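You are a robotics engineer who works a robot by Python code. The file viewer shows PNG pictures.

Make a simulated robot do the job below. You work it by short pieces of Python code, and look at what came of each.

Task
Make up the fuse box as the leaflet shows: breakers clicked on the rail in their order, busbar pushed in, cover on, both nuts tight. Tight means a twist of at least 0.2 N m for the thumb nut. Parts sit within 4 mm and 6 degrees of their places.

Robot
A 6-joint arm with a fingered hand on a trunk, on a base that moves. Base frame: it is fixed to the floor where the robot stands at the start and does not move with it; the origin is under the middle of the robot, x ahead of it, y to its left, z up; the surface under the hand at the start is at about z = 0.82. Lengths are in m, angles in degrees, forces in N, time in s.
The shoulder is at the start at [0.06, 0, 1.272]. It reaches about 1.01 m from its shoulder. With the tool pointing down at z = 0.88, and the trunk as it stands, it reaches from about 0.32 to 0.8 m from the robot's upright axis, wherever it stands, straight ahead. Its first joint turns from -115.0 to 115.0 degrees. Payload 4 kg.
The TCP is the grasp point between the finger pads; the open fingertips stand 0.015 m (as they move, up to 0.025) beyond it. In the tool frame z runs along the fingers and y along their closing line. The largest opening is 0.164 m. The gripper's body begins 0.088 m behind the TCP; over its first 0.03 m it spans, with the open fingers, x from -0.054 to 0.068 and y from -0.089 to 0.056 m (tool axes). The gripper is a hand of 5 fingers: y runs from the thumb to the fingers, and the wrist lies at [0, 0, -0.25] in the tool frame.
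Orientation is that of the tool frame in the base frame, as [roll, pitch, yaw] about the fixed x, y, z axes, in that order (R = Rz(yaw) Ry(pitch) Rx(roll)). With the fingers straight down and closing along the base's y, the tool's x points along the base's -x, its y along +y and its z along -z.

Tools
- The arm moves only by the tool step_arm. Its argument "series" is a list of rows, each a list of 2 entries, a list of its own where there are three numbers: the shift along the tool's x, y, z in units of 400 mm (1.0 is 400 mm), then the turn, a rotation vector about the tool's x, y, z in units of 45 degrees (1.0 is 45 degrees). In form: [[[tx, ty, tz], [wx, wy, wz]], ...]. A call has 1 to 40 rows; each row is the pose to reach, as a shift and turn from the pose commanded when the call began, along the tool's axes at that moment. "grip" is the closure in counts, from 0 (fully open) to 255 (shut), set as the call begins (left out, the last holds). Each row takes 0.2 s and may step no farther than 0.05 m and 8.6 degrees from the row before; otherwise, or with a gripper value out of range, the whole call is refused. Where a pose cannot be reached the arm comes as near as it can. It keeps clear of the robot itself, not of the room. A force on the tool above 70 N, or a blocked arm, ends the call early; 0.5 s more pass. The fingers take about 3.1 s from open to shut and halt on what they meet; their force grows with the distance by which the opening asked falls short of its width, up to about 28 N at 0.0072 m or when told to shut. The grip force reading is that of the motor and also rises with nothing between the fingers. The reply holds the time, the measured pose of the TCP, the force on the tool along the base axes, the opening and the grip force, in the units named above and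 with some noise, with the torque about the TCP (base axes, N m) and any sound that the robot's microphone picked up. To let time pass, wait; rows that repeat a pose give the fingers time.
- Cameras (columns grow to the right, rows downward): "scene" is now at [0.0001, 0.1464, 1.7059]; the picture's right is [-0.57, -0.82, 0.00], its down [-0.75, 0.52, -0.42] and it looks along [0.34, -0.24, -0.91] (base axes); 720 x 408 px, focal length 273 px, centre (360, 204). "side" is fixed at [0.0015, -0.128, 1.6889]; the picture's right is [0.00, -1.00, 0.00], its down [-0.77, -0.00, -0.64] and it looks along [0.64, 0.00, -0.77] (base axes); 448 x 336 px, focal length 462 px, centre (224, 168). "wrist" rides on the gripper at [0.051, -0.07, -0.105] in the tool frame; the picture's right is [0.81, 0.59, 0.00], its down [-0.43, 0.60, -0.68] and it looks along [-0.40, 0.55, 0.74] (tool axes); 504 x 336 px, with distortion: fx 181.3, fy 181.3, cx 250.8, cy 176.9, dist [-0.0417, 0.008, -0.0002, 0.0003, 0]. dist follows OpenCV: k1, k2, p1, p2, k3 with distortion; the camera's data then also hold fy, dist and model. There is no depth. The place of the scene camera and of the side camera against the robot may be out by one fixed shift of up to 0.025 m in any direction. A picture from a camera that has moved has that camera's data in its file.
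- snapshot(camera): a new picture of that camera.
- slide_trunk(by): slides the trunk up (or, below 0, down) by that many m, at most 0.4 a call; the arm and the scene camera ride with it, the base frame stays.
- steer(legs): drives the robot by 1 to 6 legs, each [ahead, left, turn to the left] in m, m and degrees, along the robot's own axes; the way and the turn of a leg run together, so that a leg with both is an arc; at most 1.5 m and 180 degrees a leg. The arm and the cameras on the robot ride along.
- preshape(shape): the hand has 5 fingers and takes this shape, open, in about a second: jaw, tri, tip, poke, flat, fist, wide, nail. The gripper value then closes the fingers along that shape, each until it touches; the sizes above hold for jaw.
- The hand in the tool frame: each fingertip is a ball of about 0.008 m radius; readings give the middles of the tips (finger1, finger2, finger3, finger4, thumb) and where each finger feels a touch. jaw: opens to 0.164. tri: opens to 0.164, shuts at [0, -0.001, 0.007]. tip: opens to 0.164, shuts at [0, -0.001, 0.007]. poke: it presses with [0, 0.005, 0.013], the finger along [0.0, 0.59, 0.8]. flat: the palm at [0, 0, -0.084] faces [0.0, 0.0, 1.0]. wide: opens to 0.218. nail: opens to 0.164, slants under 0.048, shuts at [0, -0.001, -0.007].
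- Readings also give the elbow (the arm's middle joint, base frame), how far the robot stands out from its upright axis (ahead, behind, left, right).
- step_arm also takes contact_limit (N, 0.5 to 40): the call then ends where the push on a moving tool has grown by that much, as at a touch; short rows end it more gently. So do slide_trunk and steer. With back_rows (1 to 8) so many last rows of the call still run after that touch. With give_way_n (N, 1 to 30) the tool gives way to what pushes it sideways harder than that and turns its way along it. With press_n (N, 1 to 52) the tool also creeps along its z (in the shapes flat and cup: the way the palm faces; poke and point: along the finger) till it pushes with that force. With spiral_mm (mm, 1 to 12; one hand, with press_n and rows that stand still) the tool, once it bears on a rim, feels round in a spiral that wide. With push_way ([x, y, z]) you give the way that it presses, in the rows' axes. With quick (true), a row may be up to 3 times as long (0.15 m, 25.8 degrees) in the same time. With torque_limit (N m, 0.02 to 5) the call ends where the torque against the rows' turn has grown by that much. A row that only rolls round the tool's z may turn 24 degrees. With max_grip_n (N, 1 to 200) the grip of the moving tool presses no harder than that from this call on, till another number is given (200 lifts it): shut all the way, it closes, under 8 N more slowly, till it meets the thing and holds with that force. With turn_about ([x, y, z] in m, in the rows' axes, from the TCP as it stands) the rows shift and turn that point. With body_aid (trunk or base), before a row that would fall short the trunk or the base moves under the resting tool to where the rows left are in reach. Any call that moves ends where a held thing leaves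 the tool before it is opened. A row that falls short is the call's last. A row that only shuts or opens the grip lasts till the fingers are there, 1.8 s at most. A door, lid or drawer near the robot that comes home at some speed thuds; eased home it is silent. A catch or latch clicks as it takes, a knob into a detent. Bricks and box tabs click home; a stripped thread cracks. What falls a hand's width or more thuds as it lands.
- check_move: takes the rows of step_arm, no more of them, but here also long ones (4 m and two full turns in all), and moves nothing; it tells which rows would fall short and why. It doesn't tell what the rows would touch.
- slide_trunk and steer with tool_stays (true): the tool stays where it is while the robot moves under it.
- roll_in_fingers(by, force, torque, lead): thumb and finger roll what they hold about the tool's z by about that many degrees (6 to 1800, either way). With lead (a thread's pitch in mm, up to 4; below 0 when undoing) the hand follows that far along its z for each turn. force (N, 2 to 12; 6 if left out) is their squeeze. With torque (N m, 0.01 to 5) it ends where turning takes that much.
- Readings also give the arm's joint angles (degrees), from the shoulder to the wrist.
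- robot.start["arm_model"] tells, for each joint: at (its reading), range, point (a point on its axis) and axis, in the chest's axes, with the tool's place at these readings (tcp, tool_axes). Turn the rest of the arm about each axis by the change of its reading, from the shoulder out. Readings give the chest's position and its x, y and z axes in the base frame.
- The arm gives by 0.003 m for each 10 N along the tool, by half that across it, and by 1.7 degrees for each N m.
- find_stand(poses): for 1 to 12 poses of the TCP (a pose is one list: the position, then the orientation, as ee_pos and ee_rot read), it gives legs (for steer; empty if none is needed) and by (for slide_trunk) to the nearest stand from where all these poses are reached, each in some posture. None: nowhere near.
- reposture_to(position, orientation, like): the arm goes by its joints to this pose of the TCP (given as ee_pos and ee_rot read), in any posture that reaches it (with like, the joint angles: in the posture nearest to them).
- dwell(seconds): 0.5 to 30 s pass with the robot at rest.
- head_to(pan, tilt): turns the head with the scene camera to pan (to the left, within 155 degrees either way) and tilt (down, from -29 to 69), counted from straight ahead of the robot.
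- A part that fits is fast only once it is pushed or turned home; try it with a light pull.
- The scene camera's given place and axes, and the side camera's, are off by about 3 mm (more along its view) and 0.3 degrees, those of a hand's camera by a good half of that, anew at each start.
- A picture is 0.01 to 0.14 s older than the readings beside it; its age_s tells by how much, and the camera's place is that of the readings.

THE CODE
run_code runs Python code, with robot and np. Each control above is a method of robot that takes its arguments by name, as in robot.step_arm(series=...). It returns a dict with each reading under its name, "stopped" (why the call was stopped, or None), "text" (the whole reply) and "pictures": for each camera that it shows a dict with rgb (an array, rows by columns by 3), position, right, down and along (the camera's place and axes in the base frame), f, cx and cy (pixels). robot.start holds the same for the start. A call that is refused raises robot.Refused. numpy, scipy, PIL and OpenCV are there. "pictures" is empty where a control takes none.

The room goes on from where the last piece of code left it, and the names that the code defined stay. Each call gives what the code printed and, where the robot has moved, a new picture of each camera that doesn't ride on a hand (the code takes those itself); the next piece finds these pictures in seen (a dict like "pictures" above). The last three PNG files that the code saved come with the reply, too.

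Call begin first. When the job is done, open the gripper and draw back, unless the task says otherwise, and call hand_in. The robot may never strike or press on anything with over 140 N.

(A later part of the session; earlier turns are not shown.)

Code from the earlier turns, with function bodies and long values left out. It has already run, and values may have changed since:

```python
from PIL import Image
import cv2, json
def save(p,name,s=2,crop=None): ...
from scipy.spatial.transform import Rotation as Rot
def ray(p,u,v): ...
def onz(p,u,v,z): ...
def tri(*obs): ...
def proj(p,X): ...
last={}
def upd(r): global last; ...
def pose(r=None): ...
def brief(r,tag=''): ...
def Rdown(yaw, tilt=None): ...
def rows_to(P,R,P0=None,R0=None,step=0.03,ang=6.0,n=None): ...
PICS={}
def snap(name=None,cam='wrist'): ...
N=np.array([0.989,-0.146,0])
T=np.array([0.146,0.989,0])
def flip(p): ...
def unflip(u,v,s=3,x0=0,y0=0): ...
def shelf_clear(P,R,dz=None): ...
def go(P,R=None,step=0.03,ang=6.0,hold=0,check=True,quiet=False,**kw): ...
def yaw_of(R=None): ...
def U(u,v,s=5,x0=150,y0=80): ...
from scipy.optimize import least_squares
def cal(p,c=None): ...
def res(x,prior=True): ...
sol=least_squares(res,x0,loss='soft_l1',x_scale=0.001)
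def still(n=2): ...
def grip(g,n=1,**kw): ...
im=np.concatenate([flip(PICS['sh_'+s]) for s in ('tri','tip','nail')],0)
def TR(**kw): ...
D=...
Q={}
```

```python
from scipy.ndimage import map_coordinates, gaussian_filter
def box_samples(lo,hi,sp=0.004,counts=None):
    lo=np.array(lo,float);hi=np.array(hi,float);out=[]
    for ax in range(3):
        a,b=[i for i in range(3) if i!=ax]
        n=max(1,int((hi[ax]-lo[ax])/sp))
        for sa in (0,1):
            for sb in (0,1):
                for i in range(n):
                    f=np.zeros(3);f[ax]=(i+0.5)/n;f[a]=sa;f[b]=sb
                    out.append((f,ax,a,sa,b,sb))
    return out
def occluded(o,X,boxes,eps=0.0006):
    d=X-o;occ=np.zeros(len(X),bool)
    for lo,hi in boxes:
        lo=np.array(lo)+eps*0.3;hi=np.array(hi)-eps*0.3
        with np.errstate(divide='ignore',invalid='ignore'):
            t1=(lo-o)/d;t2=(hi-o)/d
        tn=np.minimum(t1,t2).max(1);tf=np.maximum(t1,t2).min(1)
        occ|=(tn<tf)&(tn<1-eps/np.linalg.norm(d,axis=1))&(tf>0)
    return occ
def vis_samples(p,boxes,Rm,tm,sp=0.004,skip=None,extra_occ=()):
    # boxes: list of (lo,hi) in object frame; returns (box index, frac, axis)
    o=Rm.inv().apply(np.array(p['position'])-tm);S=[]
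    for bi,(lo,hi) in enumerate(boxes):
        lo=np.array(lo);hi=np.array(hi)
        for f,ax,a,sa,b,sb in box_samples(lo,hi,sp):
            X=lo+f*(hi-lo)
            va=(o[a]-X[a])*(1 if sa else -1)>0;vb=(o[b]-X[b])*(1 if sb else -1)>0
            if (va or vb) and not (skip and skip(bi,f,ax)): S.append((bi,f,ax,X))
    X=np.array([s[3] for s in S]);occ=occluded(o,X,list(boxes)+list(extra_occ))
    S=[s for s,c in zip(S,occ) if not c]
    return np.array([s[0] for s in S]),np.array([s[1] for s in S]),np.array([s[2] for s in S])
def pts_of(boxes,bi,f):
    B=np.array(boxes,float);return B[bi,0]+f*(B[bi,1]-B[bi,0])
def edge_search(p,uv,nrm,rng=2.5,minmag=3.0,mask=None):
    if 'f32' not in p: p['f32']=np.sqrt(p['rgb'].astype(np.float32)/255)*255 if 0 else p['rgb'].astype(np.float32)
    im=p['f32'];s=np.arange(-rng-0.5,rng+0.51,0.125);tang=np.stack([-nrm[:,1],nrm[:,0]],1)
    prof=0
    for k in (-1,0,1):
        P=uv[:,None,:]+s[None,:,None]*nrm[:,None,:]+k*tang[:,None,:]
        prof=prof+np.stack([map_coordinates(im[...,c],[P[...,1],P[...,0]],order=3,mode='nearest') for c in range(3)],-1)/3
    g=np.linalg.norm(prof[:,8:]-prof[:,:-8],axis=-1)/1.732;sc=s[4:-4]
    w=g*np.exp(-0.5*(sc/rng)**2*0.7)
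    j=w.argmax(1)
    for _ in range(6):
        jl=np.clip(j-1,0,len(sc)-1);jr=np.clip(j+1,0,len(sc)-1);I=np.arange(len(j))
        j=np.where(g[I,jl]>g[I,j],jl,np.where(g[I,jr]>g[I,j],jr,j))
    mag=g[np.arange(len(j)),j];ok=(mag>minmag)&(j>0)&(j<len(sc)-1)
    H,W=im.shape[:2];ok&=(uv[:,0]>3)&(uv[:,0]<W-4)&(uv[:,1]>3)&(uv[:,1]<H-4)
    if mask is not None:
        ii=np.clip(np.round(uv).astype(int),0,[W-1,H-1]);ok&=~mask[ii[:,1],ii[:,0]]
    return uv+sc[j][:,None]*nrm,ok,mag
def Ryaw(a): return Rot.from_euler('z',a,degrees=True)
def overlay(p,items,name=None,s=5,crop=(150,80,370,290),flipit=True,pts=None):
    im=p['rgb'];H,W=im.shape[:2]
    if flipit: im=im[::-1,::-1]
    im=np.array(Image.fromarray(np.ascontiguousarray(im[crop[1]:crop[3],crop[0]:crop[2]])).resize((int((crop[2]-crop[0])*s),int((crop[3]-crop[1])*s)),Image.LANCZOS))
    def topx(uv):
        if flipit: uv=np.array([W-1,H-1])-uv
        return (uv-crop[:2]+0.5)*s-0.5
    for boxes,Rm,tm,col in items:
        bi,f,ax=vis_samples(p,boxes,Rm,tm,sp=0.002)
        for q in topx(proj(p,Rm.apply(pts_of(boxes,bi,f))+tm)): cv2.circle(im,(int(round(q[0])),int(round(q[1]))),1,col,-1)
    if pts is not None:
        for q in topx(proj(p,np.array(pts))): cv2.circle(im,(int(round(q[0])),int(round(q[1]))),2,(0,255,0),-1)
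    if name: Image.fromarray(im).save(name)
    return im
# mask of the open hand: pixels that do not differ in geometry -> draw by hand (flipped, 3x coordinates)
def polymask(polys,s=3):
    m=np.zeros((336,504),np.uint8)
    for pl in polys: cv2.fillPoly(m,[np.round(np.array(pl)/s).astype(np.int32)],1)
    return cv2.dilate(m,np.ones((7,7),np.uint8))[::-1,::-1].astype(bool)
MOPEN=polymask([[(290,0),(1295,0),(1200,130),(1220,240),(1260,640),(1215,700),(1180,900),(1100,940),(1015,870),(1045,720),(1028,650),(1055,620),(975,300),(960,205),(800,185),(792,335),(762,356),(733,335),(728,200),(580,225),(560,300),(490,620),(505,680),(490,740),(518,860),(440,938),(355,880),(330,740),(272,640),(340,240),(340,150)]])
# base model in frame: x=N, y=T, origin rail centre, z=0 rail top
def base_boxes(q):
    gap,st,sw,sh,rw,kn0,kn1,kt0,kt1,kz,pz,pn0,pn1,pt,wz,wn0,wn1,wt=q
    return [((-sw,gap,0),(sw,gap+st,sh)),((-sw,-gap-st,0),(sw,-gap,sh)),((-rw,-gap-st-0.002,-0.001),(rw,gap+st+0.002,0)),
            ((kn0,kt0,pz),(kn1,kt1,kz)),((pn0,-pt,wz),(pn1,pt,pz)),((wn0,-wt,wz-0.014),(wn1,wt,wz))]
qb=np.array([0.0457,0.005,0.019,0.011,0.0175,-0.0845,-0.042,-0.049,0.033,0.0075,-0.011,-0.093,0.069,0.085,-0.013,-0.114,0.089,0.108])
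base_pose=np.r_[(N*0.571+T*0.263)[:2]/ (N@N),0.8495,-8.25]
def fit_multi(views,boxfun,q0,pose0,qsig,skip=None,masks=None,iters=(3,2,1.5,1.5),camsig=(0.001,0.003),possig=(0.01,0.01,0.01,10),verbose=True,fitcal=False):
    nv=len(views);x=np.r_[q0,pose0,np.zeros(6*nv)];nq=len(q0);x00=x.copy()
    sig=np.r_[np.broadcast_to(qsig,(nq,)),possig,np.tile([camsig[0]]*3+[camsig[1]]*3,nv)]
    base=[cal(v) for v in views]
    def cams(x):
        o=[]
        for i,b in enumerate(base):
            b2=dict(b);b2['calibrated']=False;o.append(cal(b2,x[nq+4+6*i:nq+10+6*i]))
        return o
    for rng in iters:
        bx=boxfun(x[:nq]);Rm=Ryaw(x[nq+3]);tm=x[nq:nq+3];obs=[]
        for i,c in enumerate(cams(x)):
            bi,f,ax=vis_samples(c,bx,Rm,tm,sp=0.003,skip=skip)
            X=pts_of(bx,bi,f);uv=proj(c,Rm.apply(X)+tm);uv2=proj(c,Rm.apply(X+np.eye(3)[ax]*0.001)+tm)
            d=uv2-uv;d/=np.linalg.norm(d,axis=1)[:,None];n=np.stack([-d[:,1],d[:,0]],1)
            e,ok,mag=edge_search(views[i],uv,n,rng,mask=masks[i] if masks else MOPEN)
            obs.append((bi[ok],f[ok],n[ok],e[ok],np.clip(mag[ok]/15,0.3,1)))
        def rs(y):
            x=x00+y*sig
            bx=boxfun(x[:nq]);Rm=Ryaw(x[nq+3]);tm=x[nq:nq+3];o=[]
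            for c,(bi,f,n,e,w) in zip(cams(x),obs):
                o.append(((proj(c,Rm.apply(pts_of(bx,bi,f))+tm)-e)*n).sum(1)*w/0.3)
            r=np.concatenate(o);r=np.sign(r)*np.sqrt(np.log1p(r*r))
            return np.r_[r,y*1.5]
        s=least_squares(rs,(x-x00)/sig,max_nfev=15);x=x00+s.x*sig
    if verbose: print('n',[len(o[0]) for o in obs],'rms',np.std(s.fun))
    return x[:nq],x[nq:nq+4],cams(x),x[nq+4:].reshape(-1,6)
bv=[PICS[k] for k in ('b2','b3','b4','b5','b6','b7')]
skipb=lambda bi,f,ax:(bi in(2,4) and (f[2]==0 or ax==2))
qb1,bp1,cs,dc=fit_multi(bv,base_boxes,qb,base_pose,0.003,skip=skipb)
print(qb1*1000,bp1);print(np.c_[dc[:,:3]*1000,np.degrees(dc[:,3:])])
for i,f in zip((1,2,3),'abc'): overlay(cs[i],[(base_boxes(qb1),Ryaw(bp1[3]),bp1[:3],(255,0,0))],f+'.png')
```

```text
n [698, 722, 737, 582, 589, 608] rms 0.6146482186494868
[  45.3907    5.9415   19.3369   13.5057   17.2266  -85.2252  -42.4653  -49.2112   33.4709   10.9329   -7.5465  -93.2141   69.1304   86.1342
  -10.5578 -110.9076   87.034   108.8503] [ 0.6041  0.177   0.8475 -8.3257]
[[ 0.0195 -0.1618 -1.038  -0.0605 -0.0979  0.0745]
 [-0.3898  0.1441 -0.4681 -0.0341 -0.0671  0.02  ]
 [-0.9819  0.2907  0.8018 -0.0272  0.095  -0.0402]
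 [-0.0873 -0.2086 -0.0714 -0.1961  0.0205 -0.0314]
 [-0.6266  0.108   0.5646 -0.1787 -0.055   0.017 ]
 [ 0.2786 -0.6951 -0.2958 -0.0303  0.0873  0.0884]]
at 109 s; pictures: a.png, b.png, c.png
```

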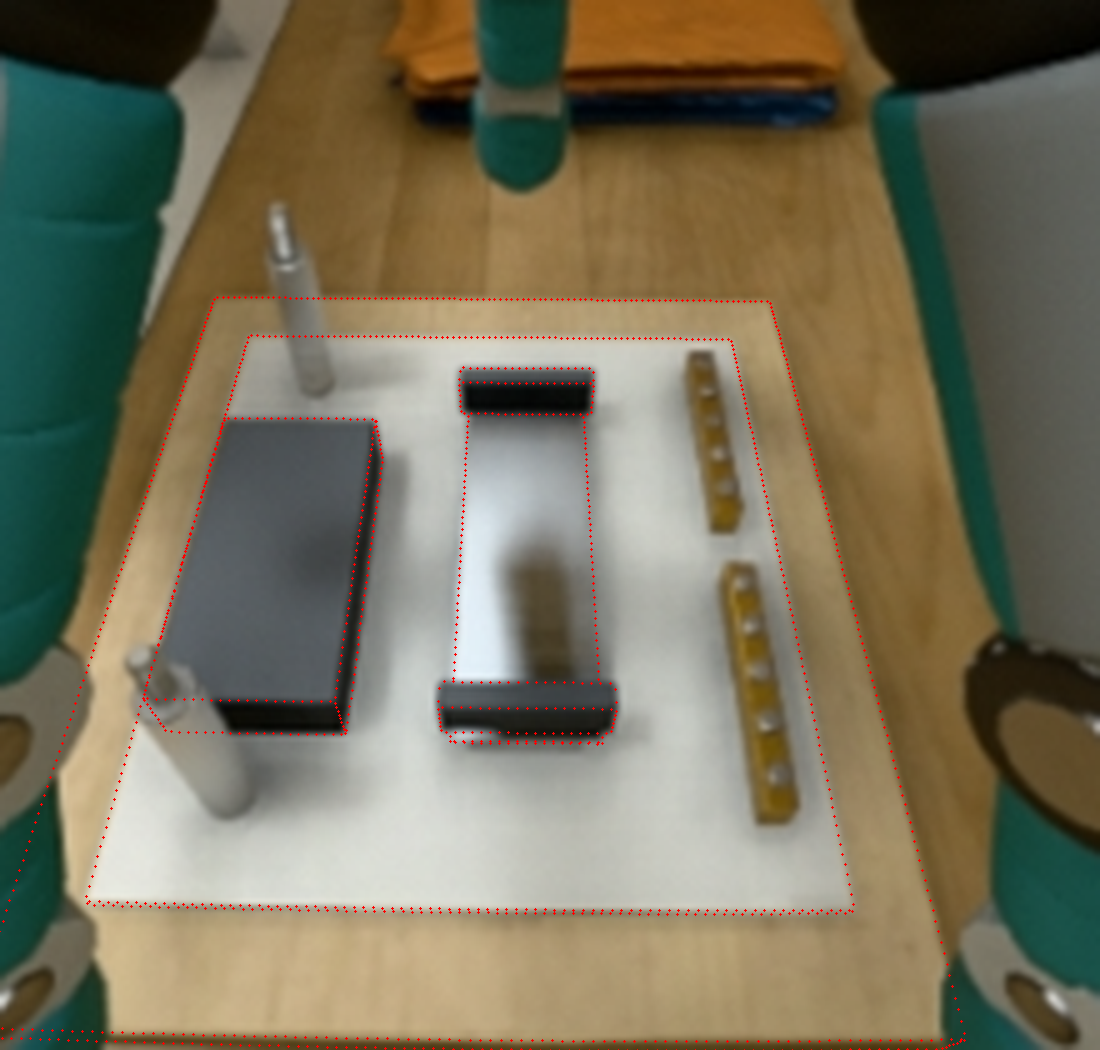

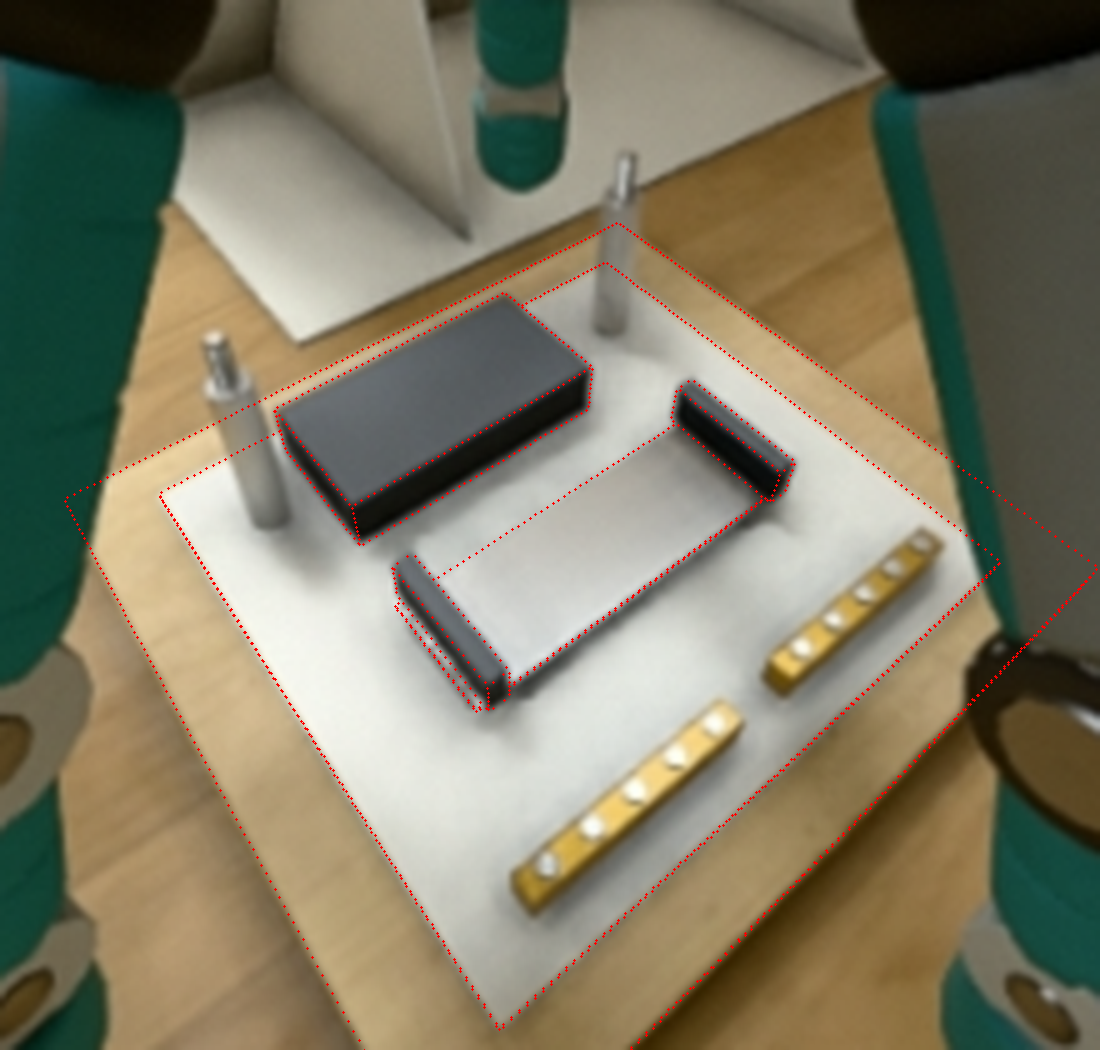

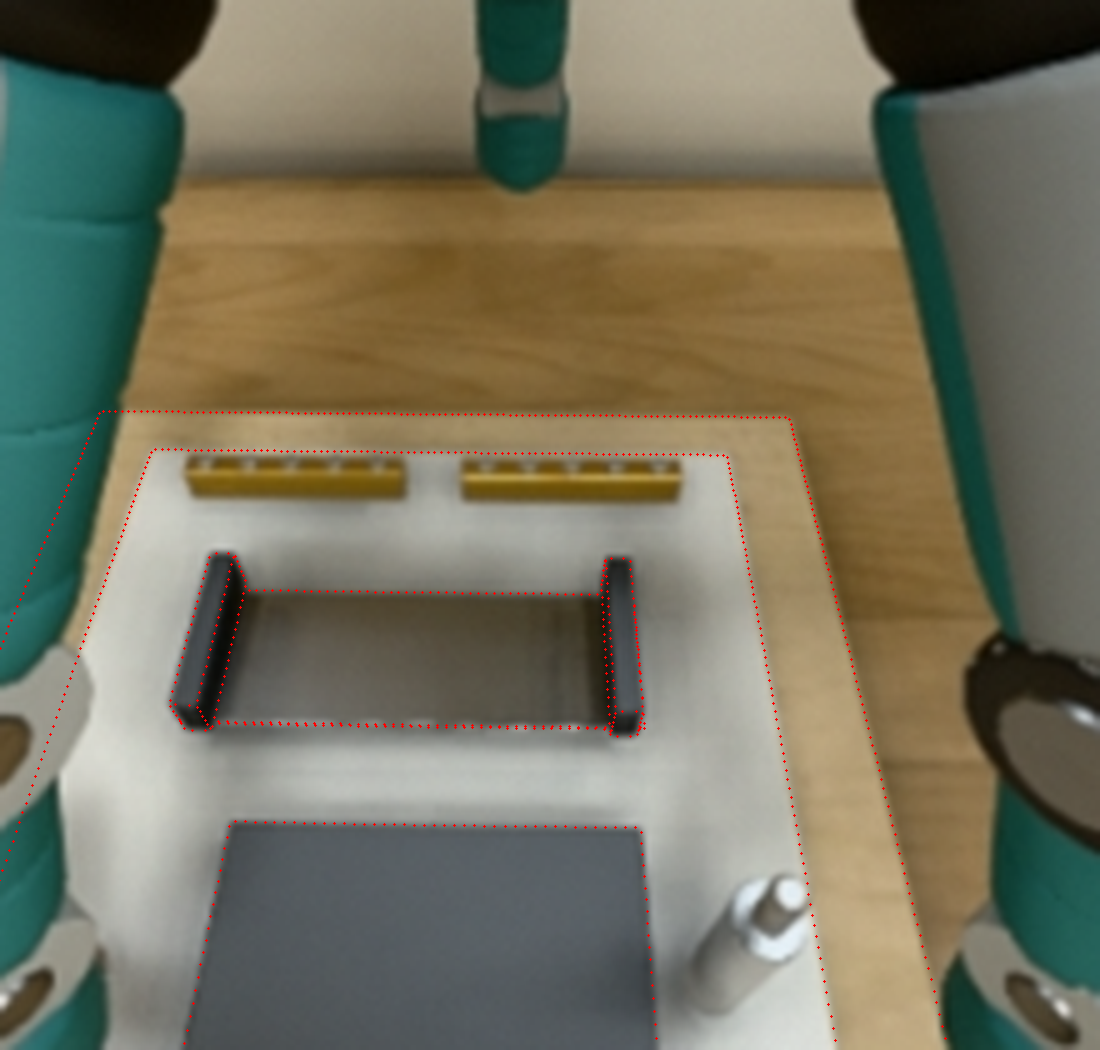

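```python
def brk_boxes(q,w):
    L,h1,nl,h2,t0,t1,th,tw,sl,sd=q
    return [((-L,-w,sd),(L,w,h1)),((-nl,-w,h1),(nl,w,h2)),((t0,-w+tw,h2),(t1,w-tw,h2+th)),((-L,-w,0),(-sl,w,sd)),((sl,-w,0),(L,w,sd))]
def row_boxes(q):
    o=[]
    for w,dx,dy in ((0.0179,0,0),(0.0089,q[10],q[11]),(0.0089,q[12],q[13])):
        for lo,hi in brk_boxes(q[:10],w+q[14]):
            o.append((np.array(lo)+[dx,dy,0],np.array(hi)+[dx,dy,0]))
    return o
def skipk(bi,f,ax):
    b=bi%5
    return (b in(3,4) and f[2]==1) or (b==0 and f[2]==0 and ax==1)
q0=np.array([0.041,0.044,0.0225,0.066,-0.014,-0.004,0.008,0.002,0.018,0.0035,0,-0.0545,0,-0.099,0])
tv=[PICS[k] for k in ('t0','t1','t2')]
qk,kp,cs,dc=fit_multi(tv,row_boxes,q0,np.array([0.6052,-0.2836,0.823,8.0]),0.002,skip=skipk)
print(qk*1000,kp);print(np.c_[dc[:,:3]*1000,np.degrees(dc[:,3:])])
for i,f in zip((0,1,2),'abc'): overlay(cs[i],[(row_boxes(qk),Ryaw(kp[3]),kp[:3],(255,0,255))],f+'.png')
```

```text
n [677, 663, 631] rms 0.8161371491397507
[ 40.8584  42.6164  22.3257  64.2203 -13.9975  -1.9675   7.6447   1.6883  18.1655   0.5511  -0.0463 -54.8668  -0.073  -99.5168  -0.0454] [ 0.6045 -0.2831  0.8241  8.248 ]
[[-0.4721 -0.4055 -0.1754  0.1674  0.0272  0.0242]
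 [-0.0361  0.2024 -0.0608 -0.0667  0.1439  0.1914]
 [ 0.3898 -0.2816 -0.197  -0.1135  0.0247 -0.0237]]
at 109 s; pictures: a.png, b.png, c.png
```

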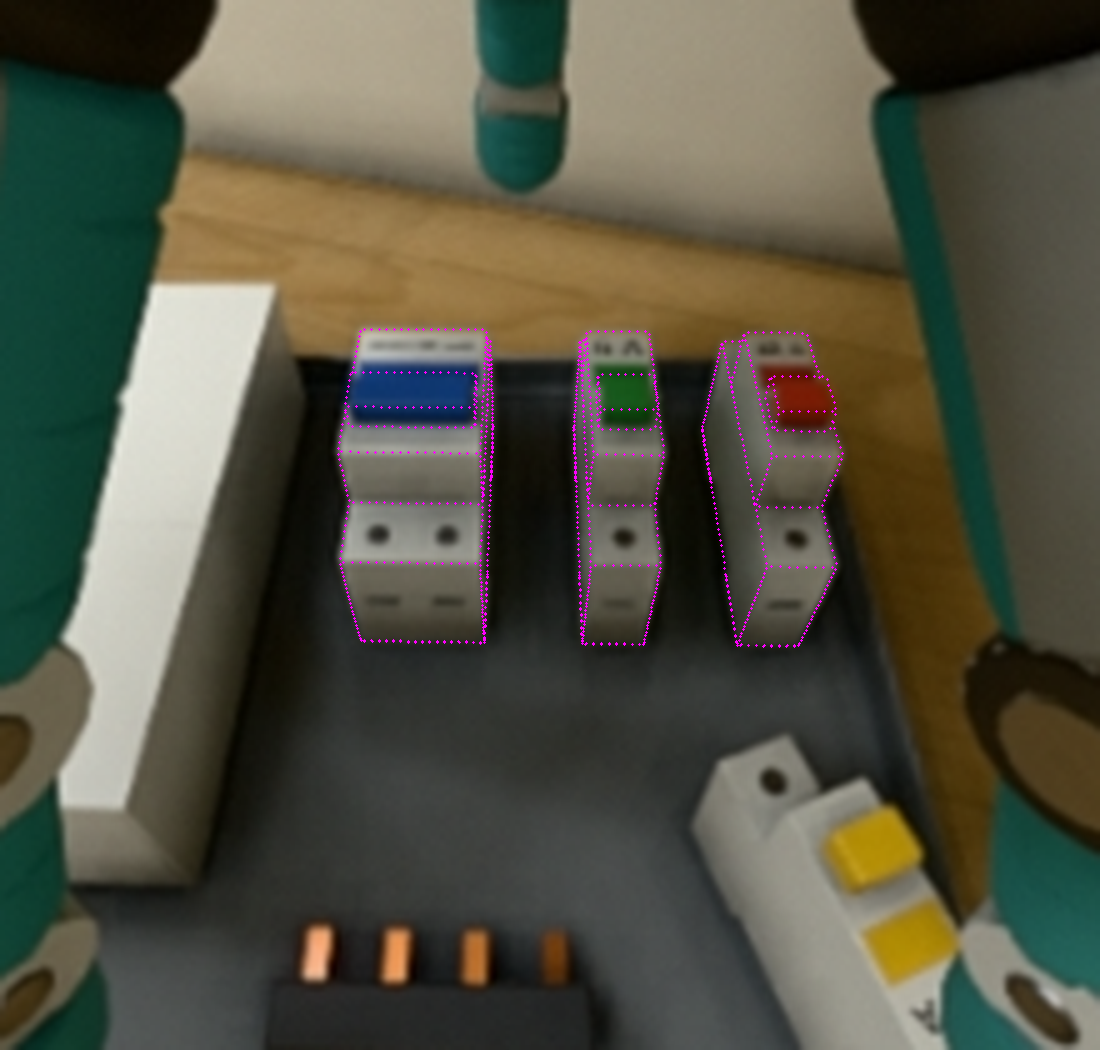

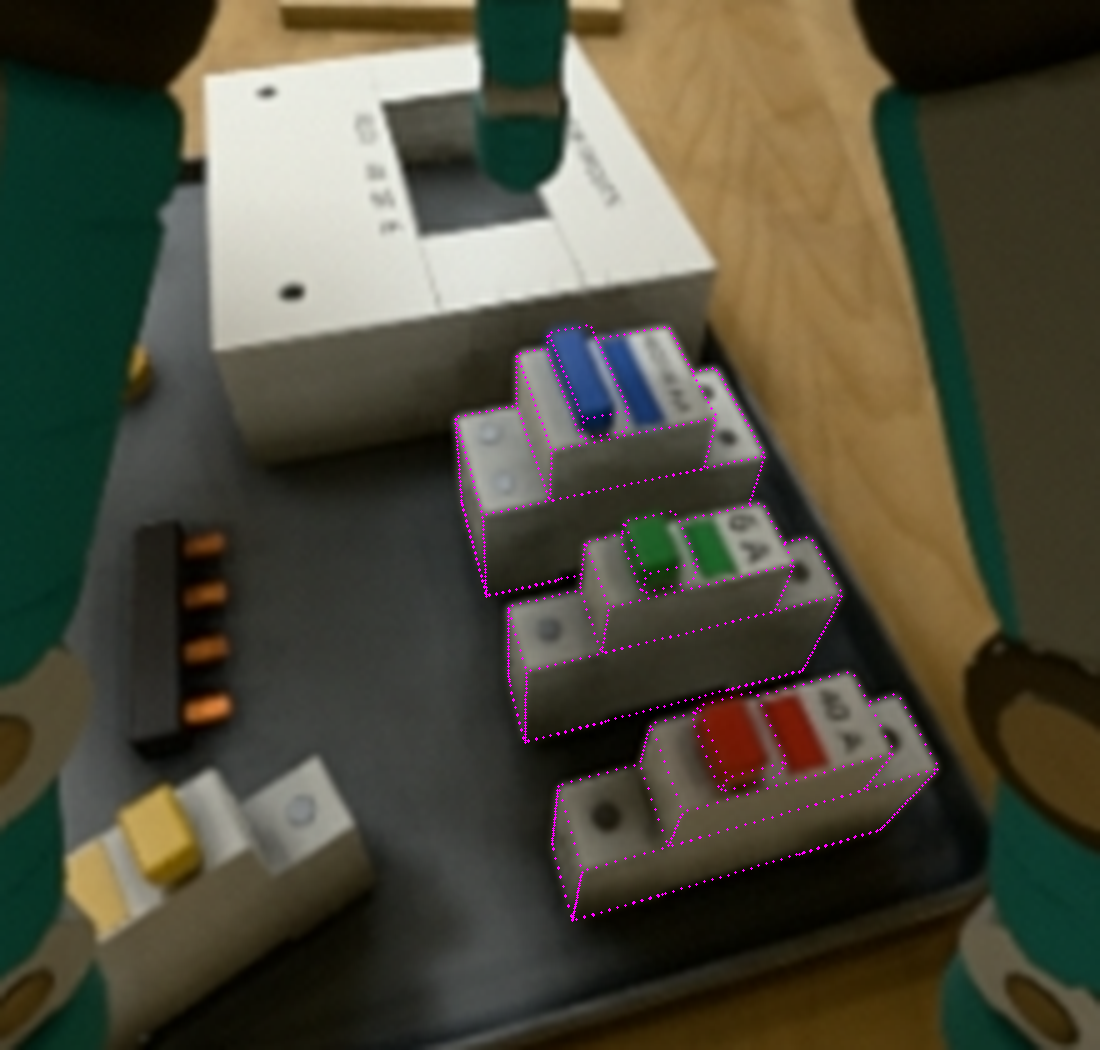

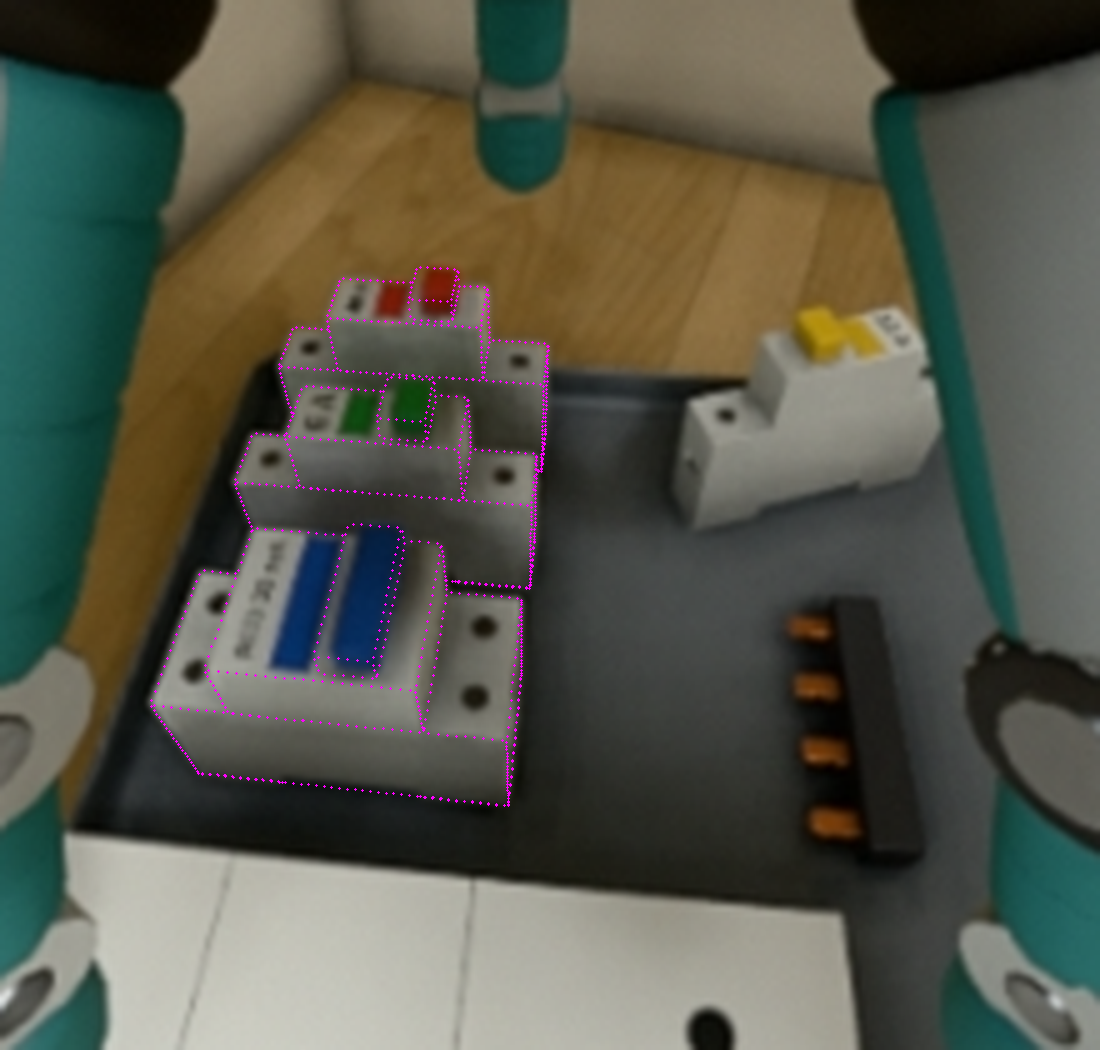

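```python
QK=np.array([0.041,0.043,0.0225,0.0645,-0.0135,-0.004,0.008,0.0017,0.018,0.004])
WB,WS=0.0179,0.0089
def fine(P,R,tol=0.0004,atol=0.25,n=4,**kw):
    for i in range(n):
        P0,R0=pose()
        if np.linalg.norm(P0-P)<tol and (R0.inv()*R).magnitude()<np.radians(atol): break
        r=go(P,R,hold=1,check=False,quiet=True,**kw)
        if r['stopped']: break
    P0,R0=pose();print('fine err mm',np.round((P0-P)*1000,1),'deg',np.round((R0*R.inv()).as_rotvec(degrees=True),2))
def g_of(w): return int(round(255*(1-w/0.1644)))
upd(robot.preshape(shape='tri'));grip(153,2);print(last['gripper_width'],last['fingertips'])
cb=np.array([0.6045,-0.2831,0.824]);ab=8.25
Rg=Rdown(ab-90);Pg=cb+Ryaw(ab).apply([0.0031,0,0]);Pg[2]=0.887
go(Pg+[0,0,0.065],Rg);fine(Pg+[0,0,0.04],Rg)
p=snap('h1');overlay(cal(p),[(brk_boxes(QK,WB),Ryaw(ab),cb,(255,0,255))],'a.png')
```

```text
0.0637 [[0.1135, -0.0374, -0.0109], [0.0245, 0.0328, 0.0073], [-0.0236, 0.0322, 0.0073], [-0.1132, -0.036, -0.0118], [0.0002, -0.0405, 0.0072]]
 ee_pos=[0.6097, -0.2813, 0.9504] ee_rot=[-179.6, -0.1, 98.8] ft_force=[-0.6, -0.4, 0.4] ft_torque=[0.0, -0.03, -0.03] gripper_width=0.0636 finger_force=0.0 
    > joints allow a turn about the tool's z of: [200.0, -130.0]
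fine err mm [ 1.7 -0.6  1.1] deg [ 0.27  0.24 -0.25]
at 116 s; pictures: scene, side, a.png
```

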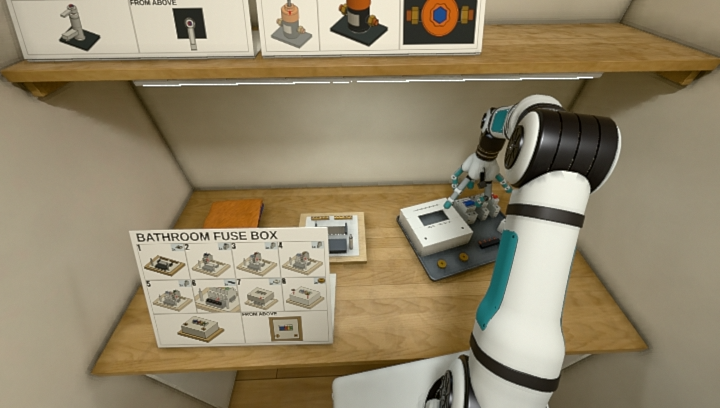

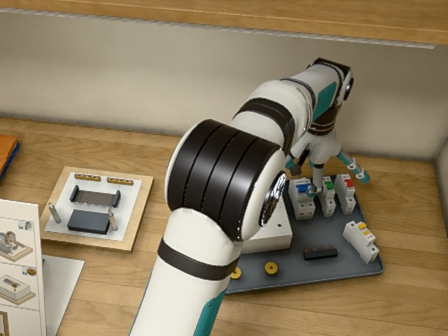

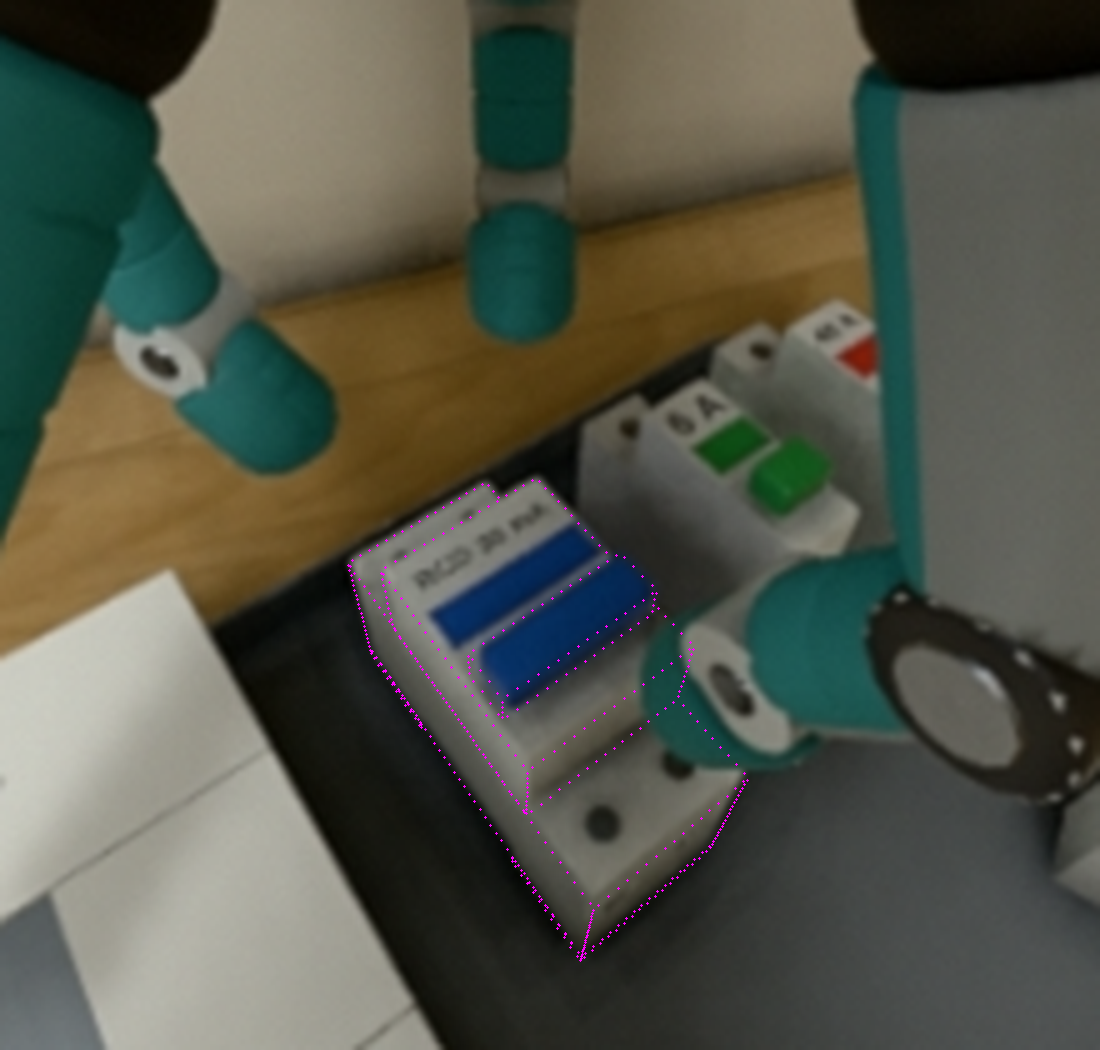

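```python
def rel(d,w=(0,0,0),n=1,hold=1,quiet=True,**kw):
    # world-frame shift d (m) and rotvec w (deg) relative to the commanded pose
    R0=pose()[1];dl=R0.inv().apply(np.array(d,float));wl=R0.inv().apply(np.array(w,float))
    rows=[[list(map(float,dl*(i+1)/n/0.4)),list(map(float,wl*(i+1)/n/45))] for i in range(n)]
    r=upd(robot.step_arm(series=rows+[rows[-1]]*hold,**kw))
    if not quiet or r['stopped']: brief(r)
    return r
P00=pose()[0]
print(last['ee_rot'],last['chest position'])
for d in [(0,0,0)]*2+[(-0.0005,0,0)]*5+[(0.0005,0,0)]*5+[(0,0.0005,0)]*4+[(0,-0.0005,0)]*4+[(0,0,0.0005)]*4+[(0,0,-0.0005)]*4:
    r=rel(d);print(np.array(d)*1000,np.round((pose()[0]-P00)*1000,1),r['ee_rot'],r['chest position'])
```

```text
[-179.8, -0.3, 98.0] [0.0018, -0.0008, 1.0728]
[0 0 0] [ 0.  -0.1  0. ] [-179.8, -0.3, 98.0] [0.0018, -0.0008, 1.0728]
[0 0 0] [ 0.  -0.1  0. ] [-179.8, -0.3, 98.0] [0.0018, -0.0008, 1.0728]
[-0.5  0.   0. ] [-1.8 -0.4 -0.4] [-179.8, -0.3, 98.0] [0.0018, -0.0008, 1.0728]
[-0.5  0.   0. ] [-1.7 -0.5 -0.3] [-179.8, -0.3, 98.0] [0.0018, -0.0008, 1.0728]
[-0.5  0.   0. ] [-1.7 -1.1 -0.2] [-179.8, -0.3, 98.0] [0.0018, -0.0008, 1.0728]
[-0.5  0.   0. ] [-1.5 -1.1 -0.1] [-179.8, -0.3, 98.0] [0.0018, -0.0008, 1.0728]
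[-0.5  0.   0. ] [-4.2 -0.7  0.6] [-179.8, -0.3, 98.0] [0.0017, -0.0008, 1.0728]
[0.5 0.  0. ] [-2.8 -0.1 -0.7] [-179.8, -0.3, 98.0] [0.0018, -0.0008, 1.0728]
[0.5 0.  0. ] [-3.   0.  -0.8] [-179.8, -0.3, 98.0] [0.0018, -0.0008, 1.0728]
[0.5 0.  0. ] [-1.1 -0.3 -0.4] [-179.8, -0.3, 98.0] [0.0018, -0.0008, 1.0728]
[0.5 0.  0. ] [-1.2 -0.1 -0.6] [-179.8, -0.3, 98.0] [0.0018, -0.0008, 1.0728]
[0.5 0.  0. ] [-1.2 -0.1 -0.6] [-179.8, -0.3, 98.0] [0.0018, -0.0008, 1.0728]
[0.  0.5 0. ] [-1.2 -0.1 -0.6] [-179.8, -0.3, 98.0] [0.0018, -0.0008, 1.0728]
[0.  0.5 0. ] [-3.1  0.  -0.3] [-179.8, -0.3, 98.0] [0.0018, -0.0008, 1.0728]
[0.  0.5 0. ] [-0.1  1.7  0.1] [-179.8, -0.3, 98.0] [0.0018, -0.0008, 1.0728]
[0.  0.5 0. ] [-0.2  1.7  0. ] [-179.8, -0.3, 98.0] [0.0018, -0.0008, 1.0728]
[ 0.  -0.5  0. ] [-0.2  1.7  0. ] [-179.8, -0.3, 98.0] [0.0018, -0.0008, 1.0728]
[ 0.  -0.5  0. ] [-0.8  0.1 -0.5] [-179.8, -0.3, 98.0] [0.0018, -0.0008, 1.0728]
[ 0.  -0.5  0. ] [-0.9  0.1 -0.6] [-179.8, -0.3, 98.0] [0.0018, -0.0008, 1.0728]
[ 0.  -0.5  0. ] [-0.9  0.2 -0.6] [-179.8, -0.3, 98.0] [0.0018, -0.0008, 1.0728]
[0.  0.  0.5] [-0.9  0.2 -0.6] [-179.8, -0.3, 98.0] [0.0018, -0.0008, 1.0728]
[0.  0.  0.5] [-0.6  0.8  0.8] [-179.8, -0.3, 98.0] [0.0018, -0.0008, 1.0728]
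[0.  0.  0.5] [-0.6  0.8  0.8] [-179.8, -0.3, 98.0] [0.0018, -0.0008, 1.0728]
[0.  0.  0.5] [-0.2  0.6  2. ] [-179.8, -0.3, 98.0] [0.0018, -0.0008, 1.0728]
[ 0.   0.  -0.5] [-0.1  0.6  2. ] [-179.8, -0.3, 98.0] [0.0018, -0.0008, 1.0728]
[ 0.   0.  -0.5] [0.  0.3 1.7] [-179.8, -0.3, 98.0] [0.0018, -0.0008, 1.0728]
[ 0.   0.  -0.5] [0.  0.3 1.6] [-179.8, -0.3, 98.0] [0.0018, -0.0008, 1.0728]
[ 0.   0.  -0.5] [-0.3  1.5 -0.8] [-179.8, -0.3, 98.0] [0.0018, -0.0008, 1.0728]
at 130 s; pictures: scene, side
```

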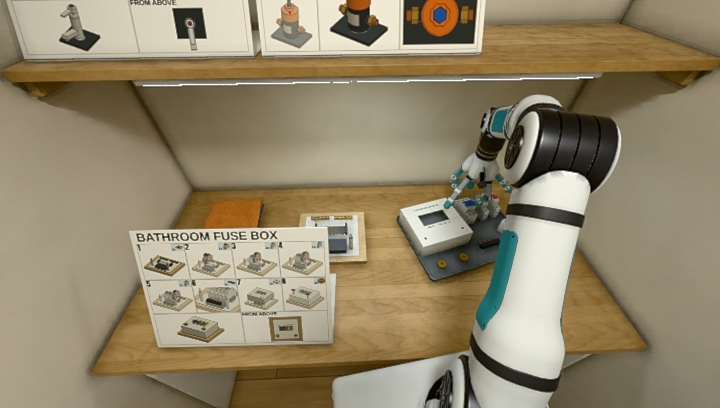

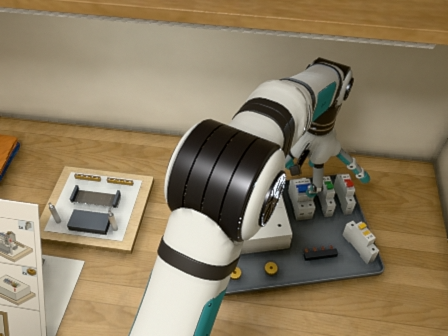

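```python
class C: pass
cmd=C();cmd.P,cmd.R=pose();cmd.n=1
def resync():
    cmd.P,cmd.R=pose();cmd.n=1
def mv(P=None,R=None,step=0.03,ang=6.0,hold=1,free=True,quiet=True,check=True,n=None,**kw):
    P=cmd.P.copy() if P is None else np.array(P,float);R=cmd.R if R is None else R
    c=shelf_clear(P,R)
    if c<0.006: raise RuntimeError(f'shelf clearance {c}')
    rows=rows_to(P,R,cmd.P,cmd.R,step,ang,n)
    if len(rows)+hold>40:
        Pm=(cmd.P+P)/2;Rm=cmd.R*Rot.from_rotvec((cmd.R.inv()*R).as_rotvec()/2)
        r=mv(Pm,Rm,step,ang,0,free,True,check,**kw)
        if r['stopped']: return r
        return mv(P,R,step,ang,hold,free,quiet,check,**kw)
    if check and len(rows)>1:
        ck=robot.check_move(series=rows)
        if 'every row is in reach' not in ck['text']: print(ck['text']);raise RuntimeError('unreachable')
    r=upd(robot.step_arm(series=rows+[rows[-1]]*hold,**kw))
    if r['stopped'] or 'press_n' in kw or 'give_way_n' in kw: resync()
    else:
        cmd.P,cmd.R=P,R
        if free:
            cmd.n=min(cmd.n+1,5);Pm,Rm=pose()
            cmd.P=cmd.P+(Pm-cmd.P)/cmd.n;cmd.R=cmd.R*Rot.from_rotvec((cmd.R.inv()*Rm).as_rotvec()/cmd.n)
    if not quiet or r['stopped'] or 'sound' in r or 'heard' in r['text']: brief(r)
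    return r
def err(P,R):
    P0,R0=pose();return np.round((P0-P)*1000,1),np.round((R0*R.inv()).as_rotvec(degrees=True),2)
for dz in (0.04,0.045,0.035,0.04,0.03,0.025):
    mv(Pg+[0,0,dz],Rg);print(err(Pg+[0,0,dz],Rg))
r=mv(Pg,Rg,step=0.004,contact_limit=4,quiet=False);print(err(Pg,Rg),r['fingertips'])
p=snap('h2');overlay(cal(p),[(brk_boxes(QK,WB),Ryaw(ab),cb,(255,0,255))],'a.png')
```

```text
(array([ 0.5, -2. , -0.4]), array([-0.18, -0.13,  0.25]))
(array([-1.3, -1.3,  1.5]), array([-0.17, -0.23,  0.25]))
(array([ 0.3,  0.4, -0.3]), array([-0.18, -0.13,  0.25]))
(array([-0.1, -0.4,  0. ]), array([-0.17, -0.23,  0.25]))
(array([-0.4, -0.4,  1.3]), array([-0.18, -0.13, -0.25]))
(array([-0.8,  0.6,  0.8]), array([-0.18, -0.13, -0.25]))
 ee_pos=[0.607, -0.2839, 0.887] ee_rot=[179.9, 0.2, 98.0] ft_force=[0.1, -0.3, -0.4] ft_torque=[0.03, -0.01, 0.01] gripper_width=0.0636 finger_force=0.0 
    > joints allow a turn about the tool's z of: [200.0, -130.0]
(array([-0.6, -1.2,  0. ]), array([-0.18, -0.13, -0.25])) [[0.1135, -0.0374, -0.0109], [0.0245, 0.0328, 0.0073], [-0.0236, 0.0322, 0.0073], [-0.1132, -0.036, -0.0118], [0.0002, -0.0405, 0.0072]]
at 136 s; pictures: scene, side, a.png
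```

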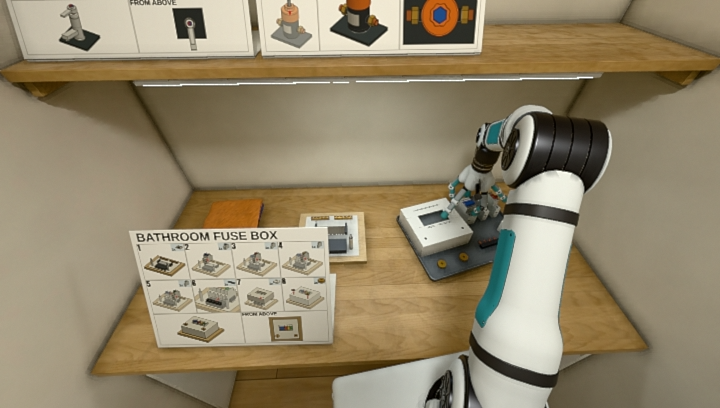

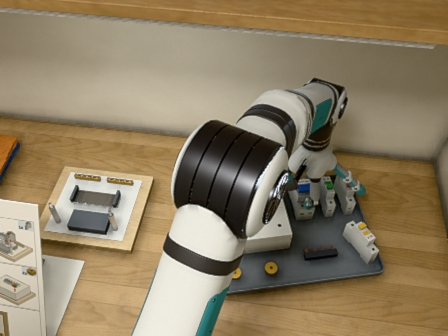

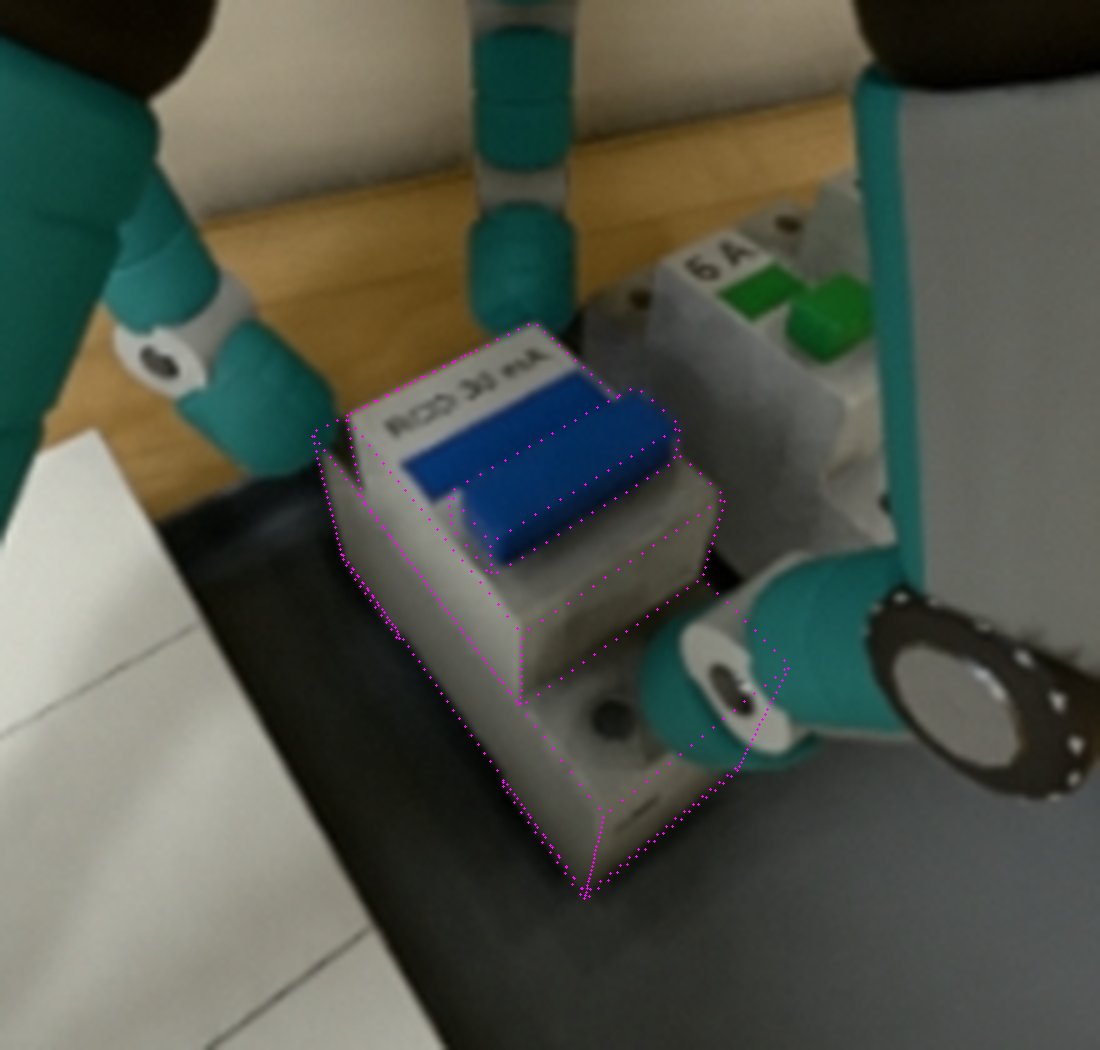

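```python
mv(Pg+[0.0003,0.0005,0],Rg);print(err(Pg,Rg))
r=grip(255,3,max_grip_n=20);brief(r);print(r['fingertips'])
p=snap('h3');overlay(cal(p),[(brk_boxes(QK,WB),Ryaw(ab),cb,(255,0,255))],'a.png')
```

```text
(array([-1.3,  1.4, -0.1]), array([ 0.11, -0.08,  0.05]))
 ee_pos=[0.6062, -0.2811, 0.8866] ee_rot=[179.9, 0.0, 98.3] ft_force=[-0.9, 0.2, 0.6] ft_torque=[0.02, 0.01, -0.02] gripper_width=0.0442 finger_force=20.2 
    > mean force: [-0.12, 0.2, 0.2]
    > touch: [[0.0879, -0.0313, 0.0067], [0.0173, 0.0198, 0.007], [-0.0164, 0.0202, 0.0065], [-0.0927, -0.0233, -0.0032], [0.0006, -0.0249, 0.007]]
    > joints allow a turn about the tool's z of: [200.0, -130.0]
[[0.0939, -0.0308, 0.0024], [0.0173, 0.0255, 0.0065], [-0.0173, 0.0257, 0.0059], [-0.095, -0.0308, 0.0025], [-0.0004, -0.0298, 0.0069]]
at 139 s; pictures: scene, side, a.png
```

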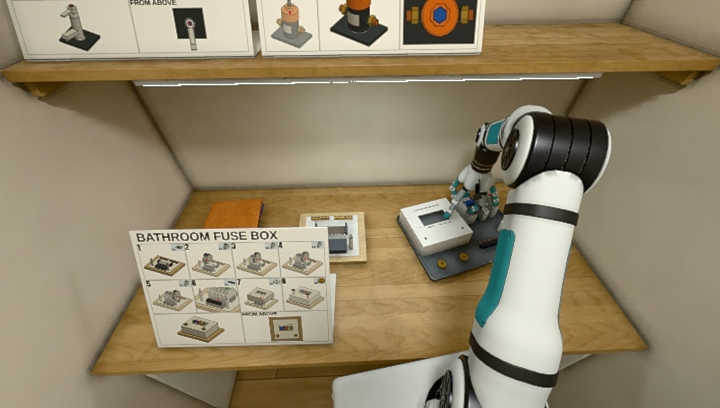

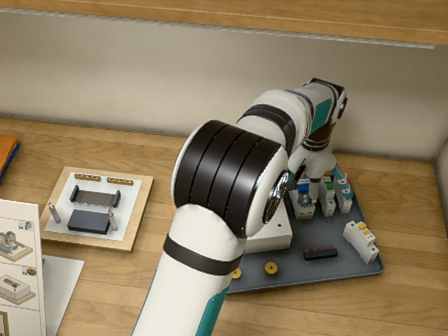

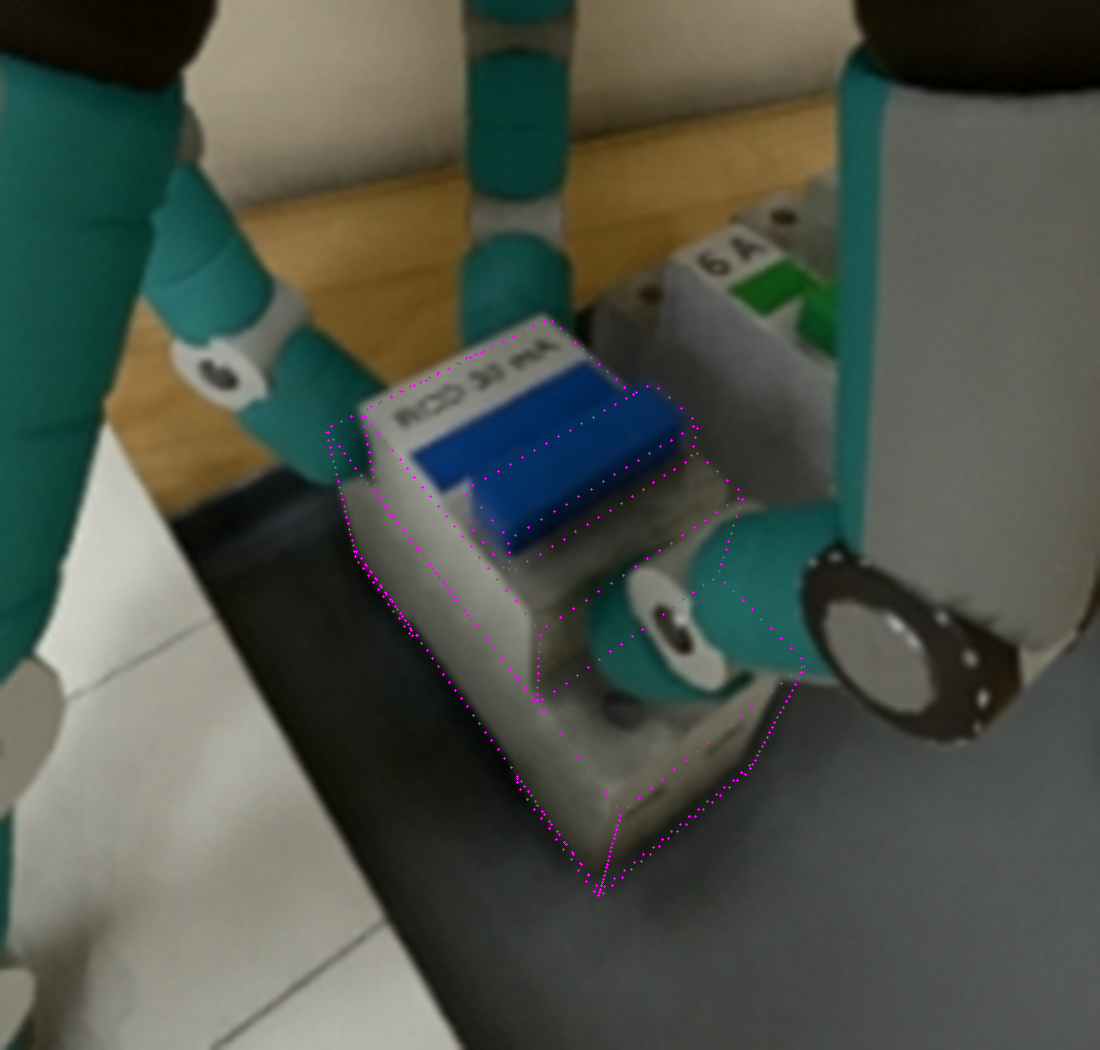

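```python
r=grip(g_of(0.038),4);brief(r);print(r['fingertips'])
r=upd(robot.dwell(seconds=1));brief(r);print(r['fingertips'])
save(snap(cam='side'),'a.png',6,(230,130,400,280))
```

```text
ee_pos=[0.6062, -0.2808, 0.8867] ee_rot=[179.9, -0.1, 98.3] ft_force=[-0.7, 0.5, -0.3] ft_torque=[0.08, 0.0, -0.02] gripper_width=0.0442 finger_force=20.1 
    > mean force: [-0.58, 1.01, -0.08]
    > touch: [[0.0877, -0.0298, 0.0068], [0.0177, 0.02, 0.0072], [-0.0166, 0.0199, 0.0062], -, [0.0, -0.0254, 0.007]]
    > joints allow a turn about the tool's z of: [200.0, -130.0]
[[0.093, -0.0299, 0.0031], [0.0173, 0.0255, 0.0065], [-0.0173, 0.0257, 0.0059], [-0.0897, -0.0298, 0.0048], [-0.0004, -0.0298, 0.0069]]
 ee_pos=[0.6062, -0.2809, 0.8869] ee_rot=[-180.0, -0.1, 98.3] ft_force=[-0.3, 1.1, 0.2] ft_torque=[0.09, 0.06, -0.02] gripper_width=0.0437 finger_force=19.6 
    > mean force: [-0.35, 1.13, -0.08]
    > touch: [[0.0881, -0.0304, 0.0075], [0.0166, 0.0192, 0.0066], [-0.0167, 0.0202, 0.006], -, [0.0006, -0.0247, 0.0073]]
[[0.093, -0.0299, 0.0031], [0.0173, 0.0255, 0.0065], [-0.0173, 0.0257, 0.0059], [-0.0897, -0.0298, 0.0048], [-0.0004, -0.0298, 0.0069]]
at 141 s; pictures: scene, side, a.png
```

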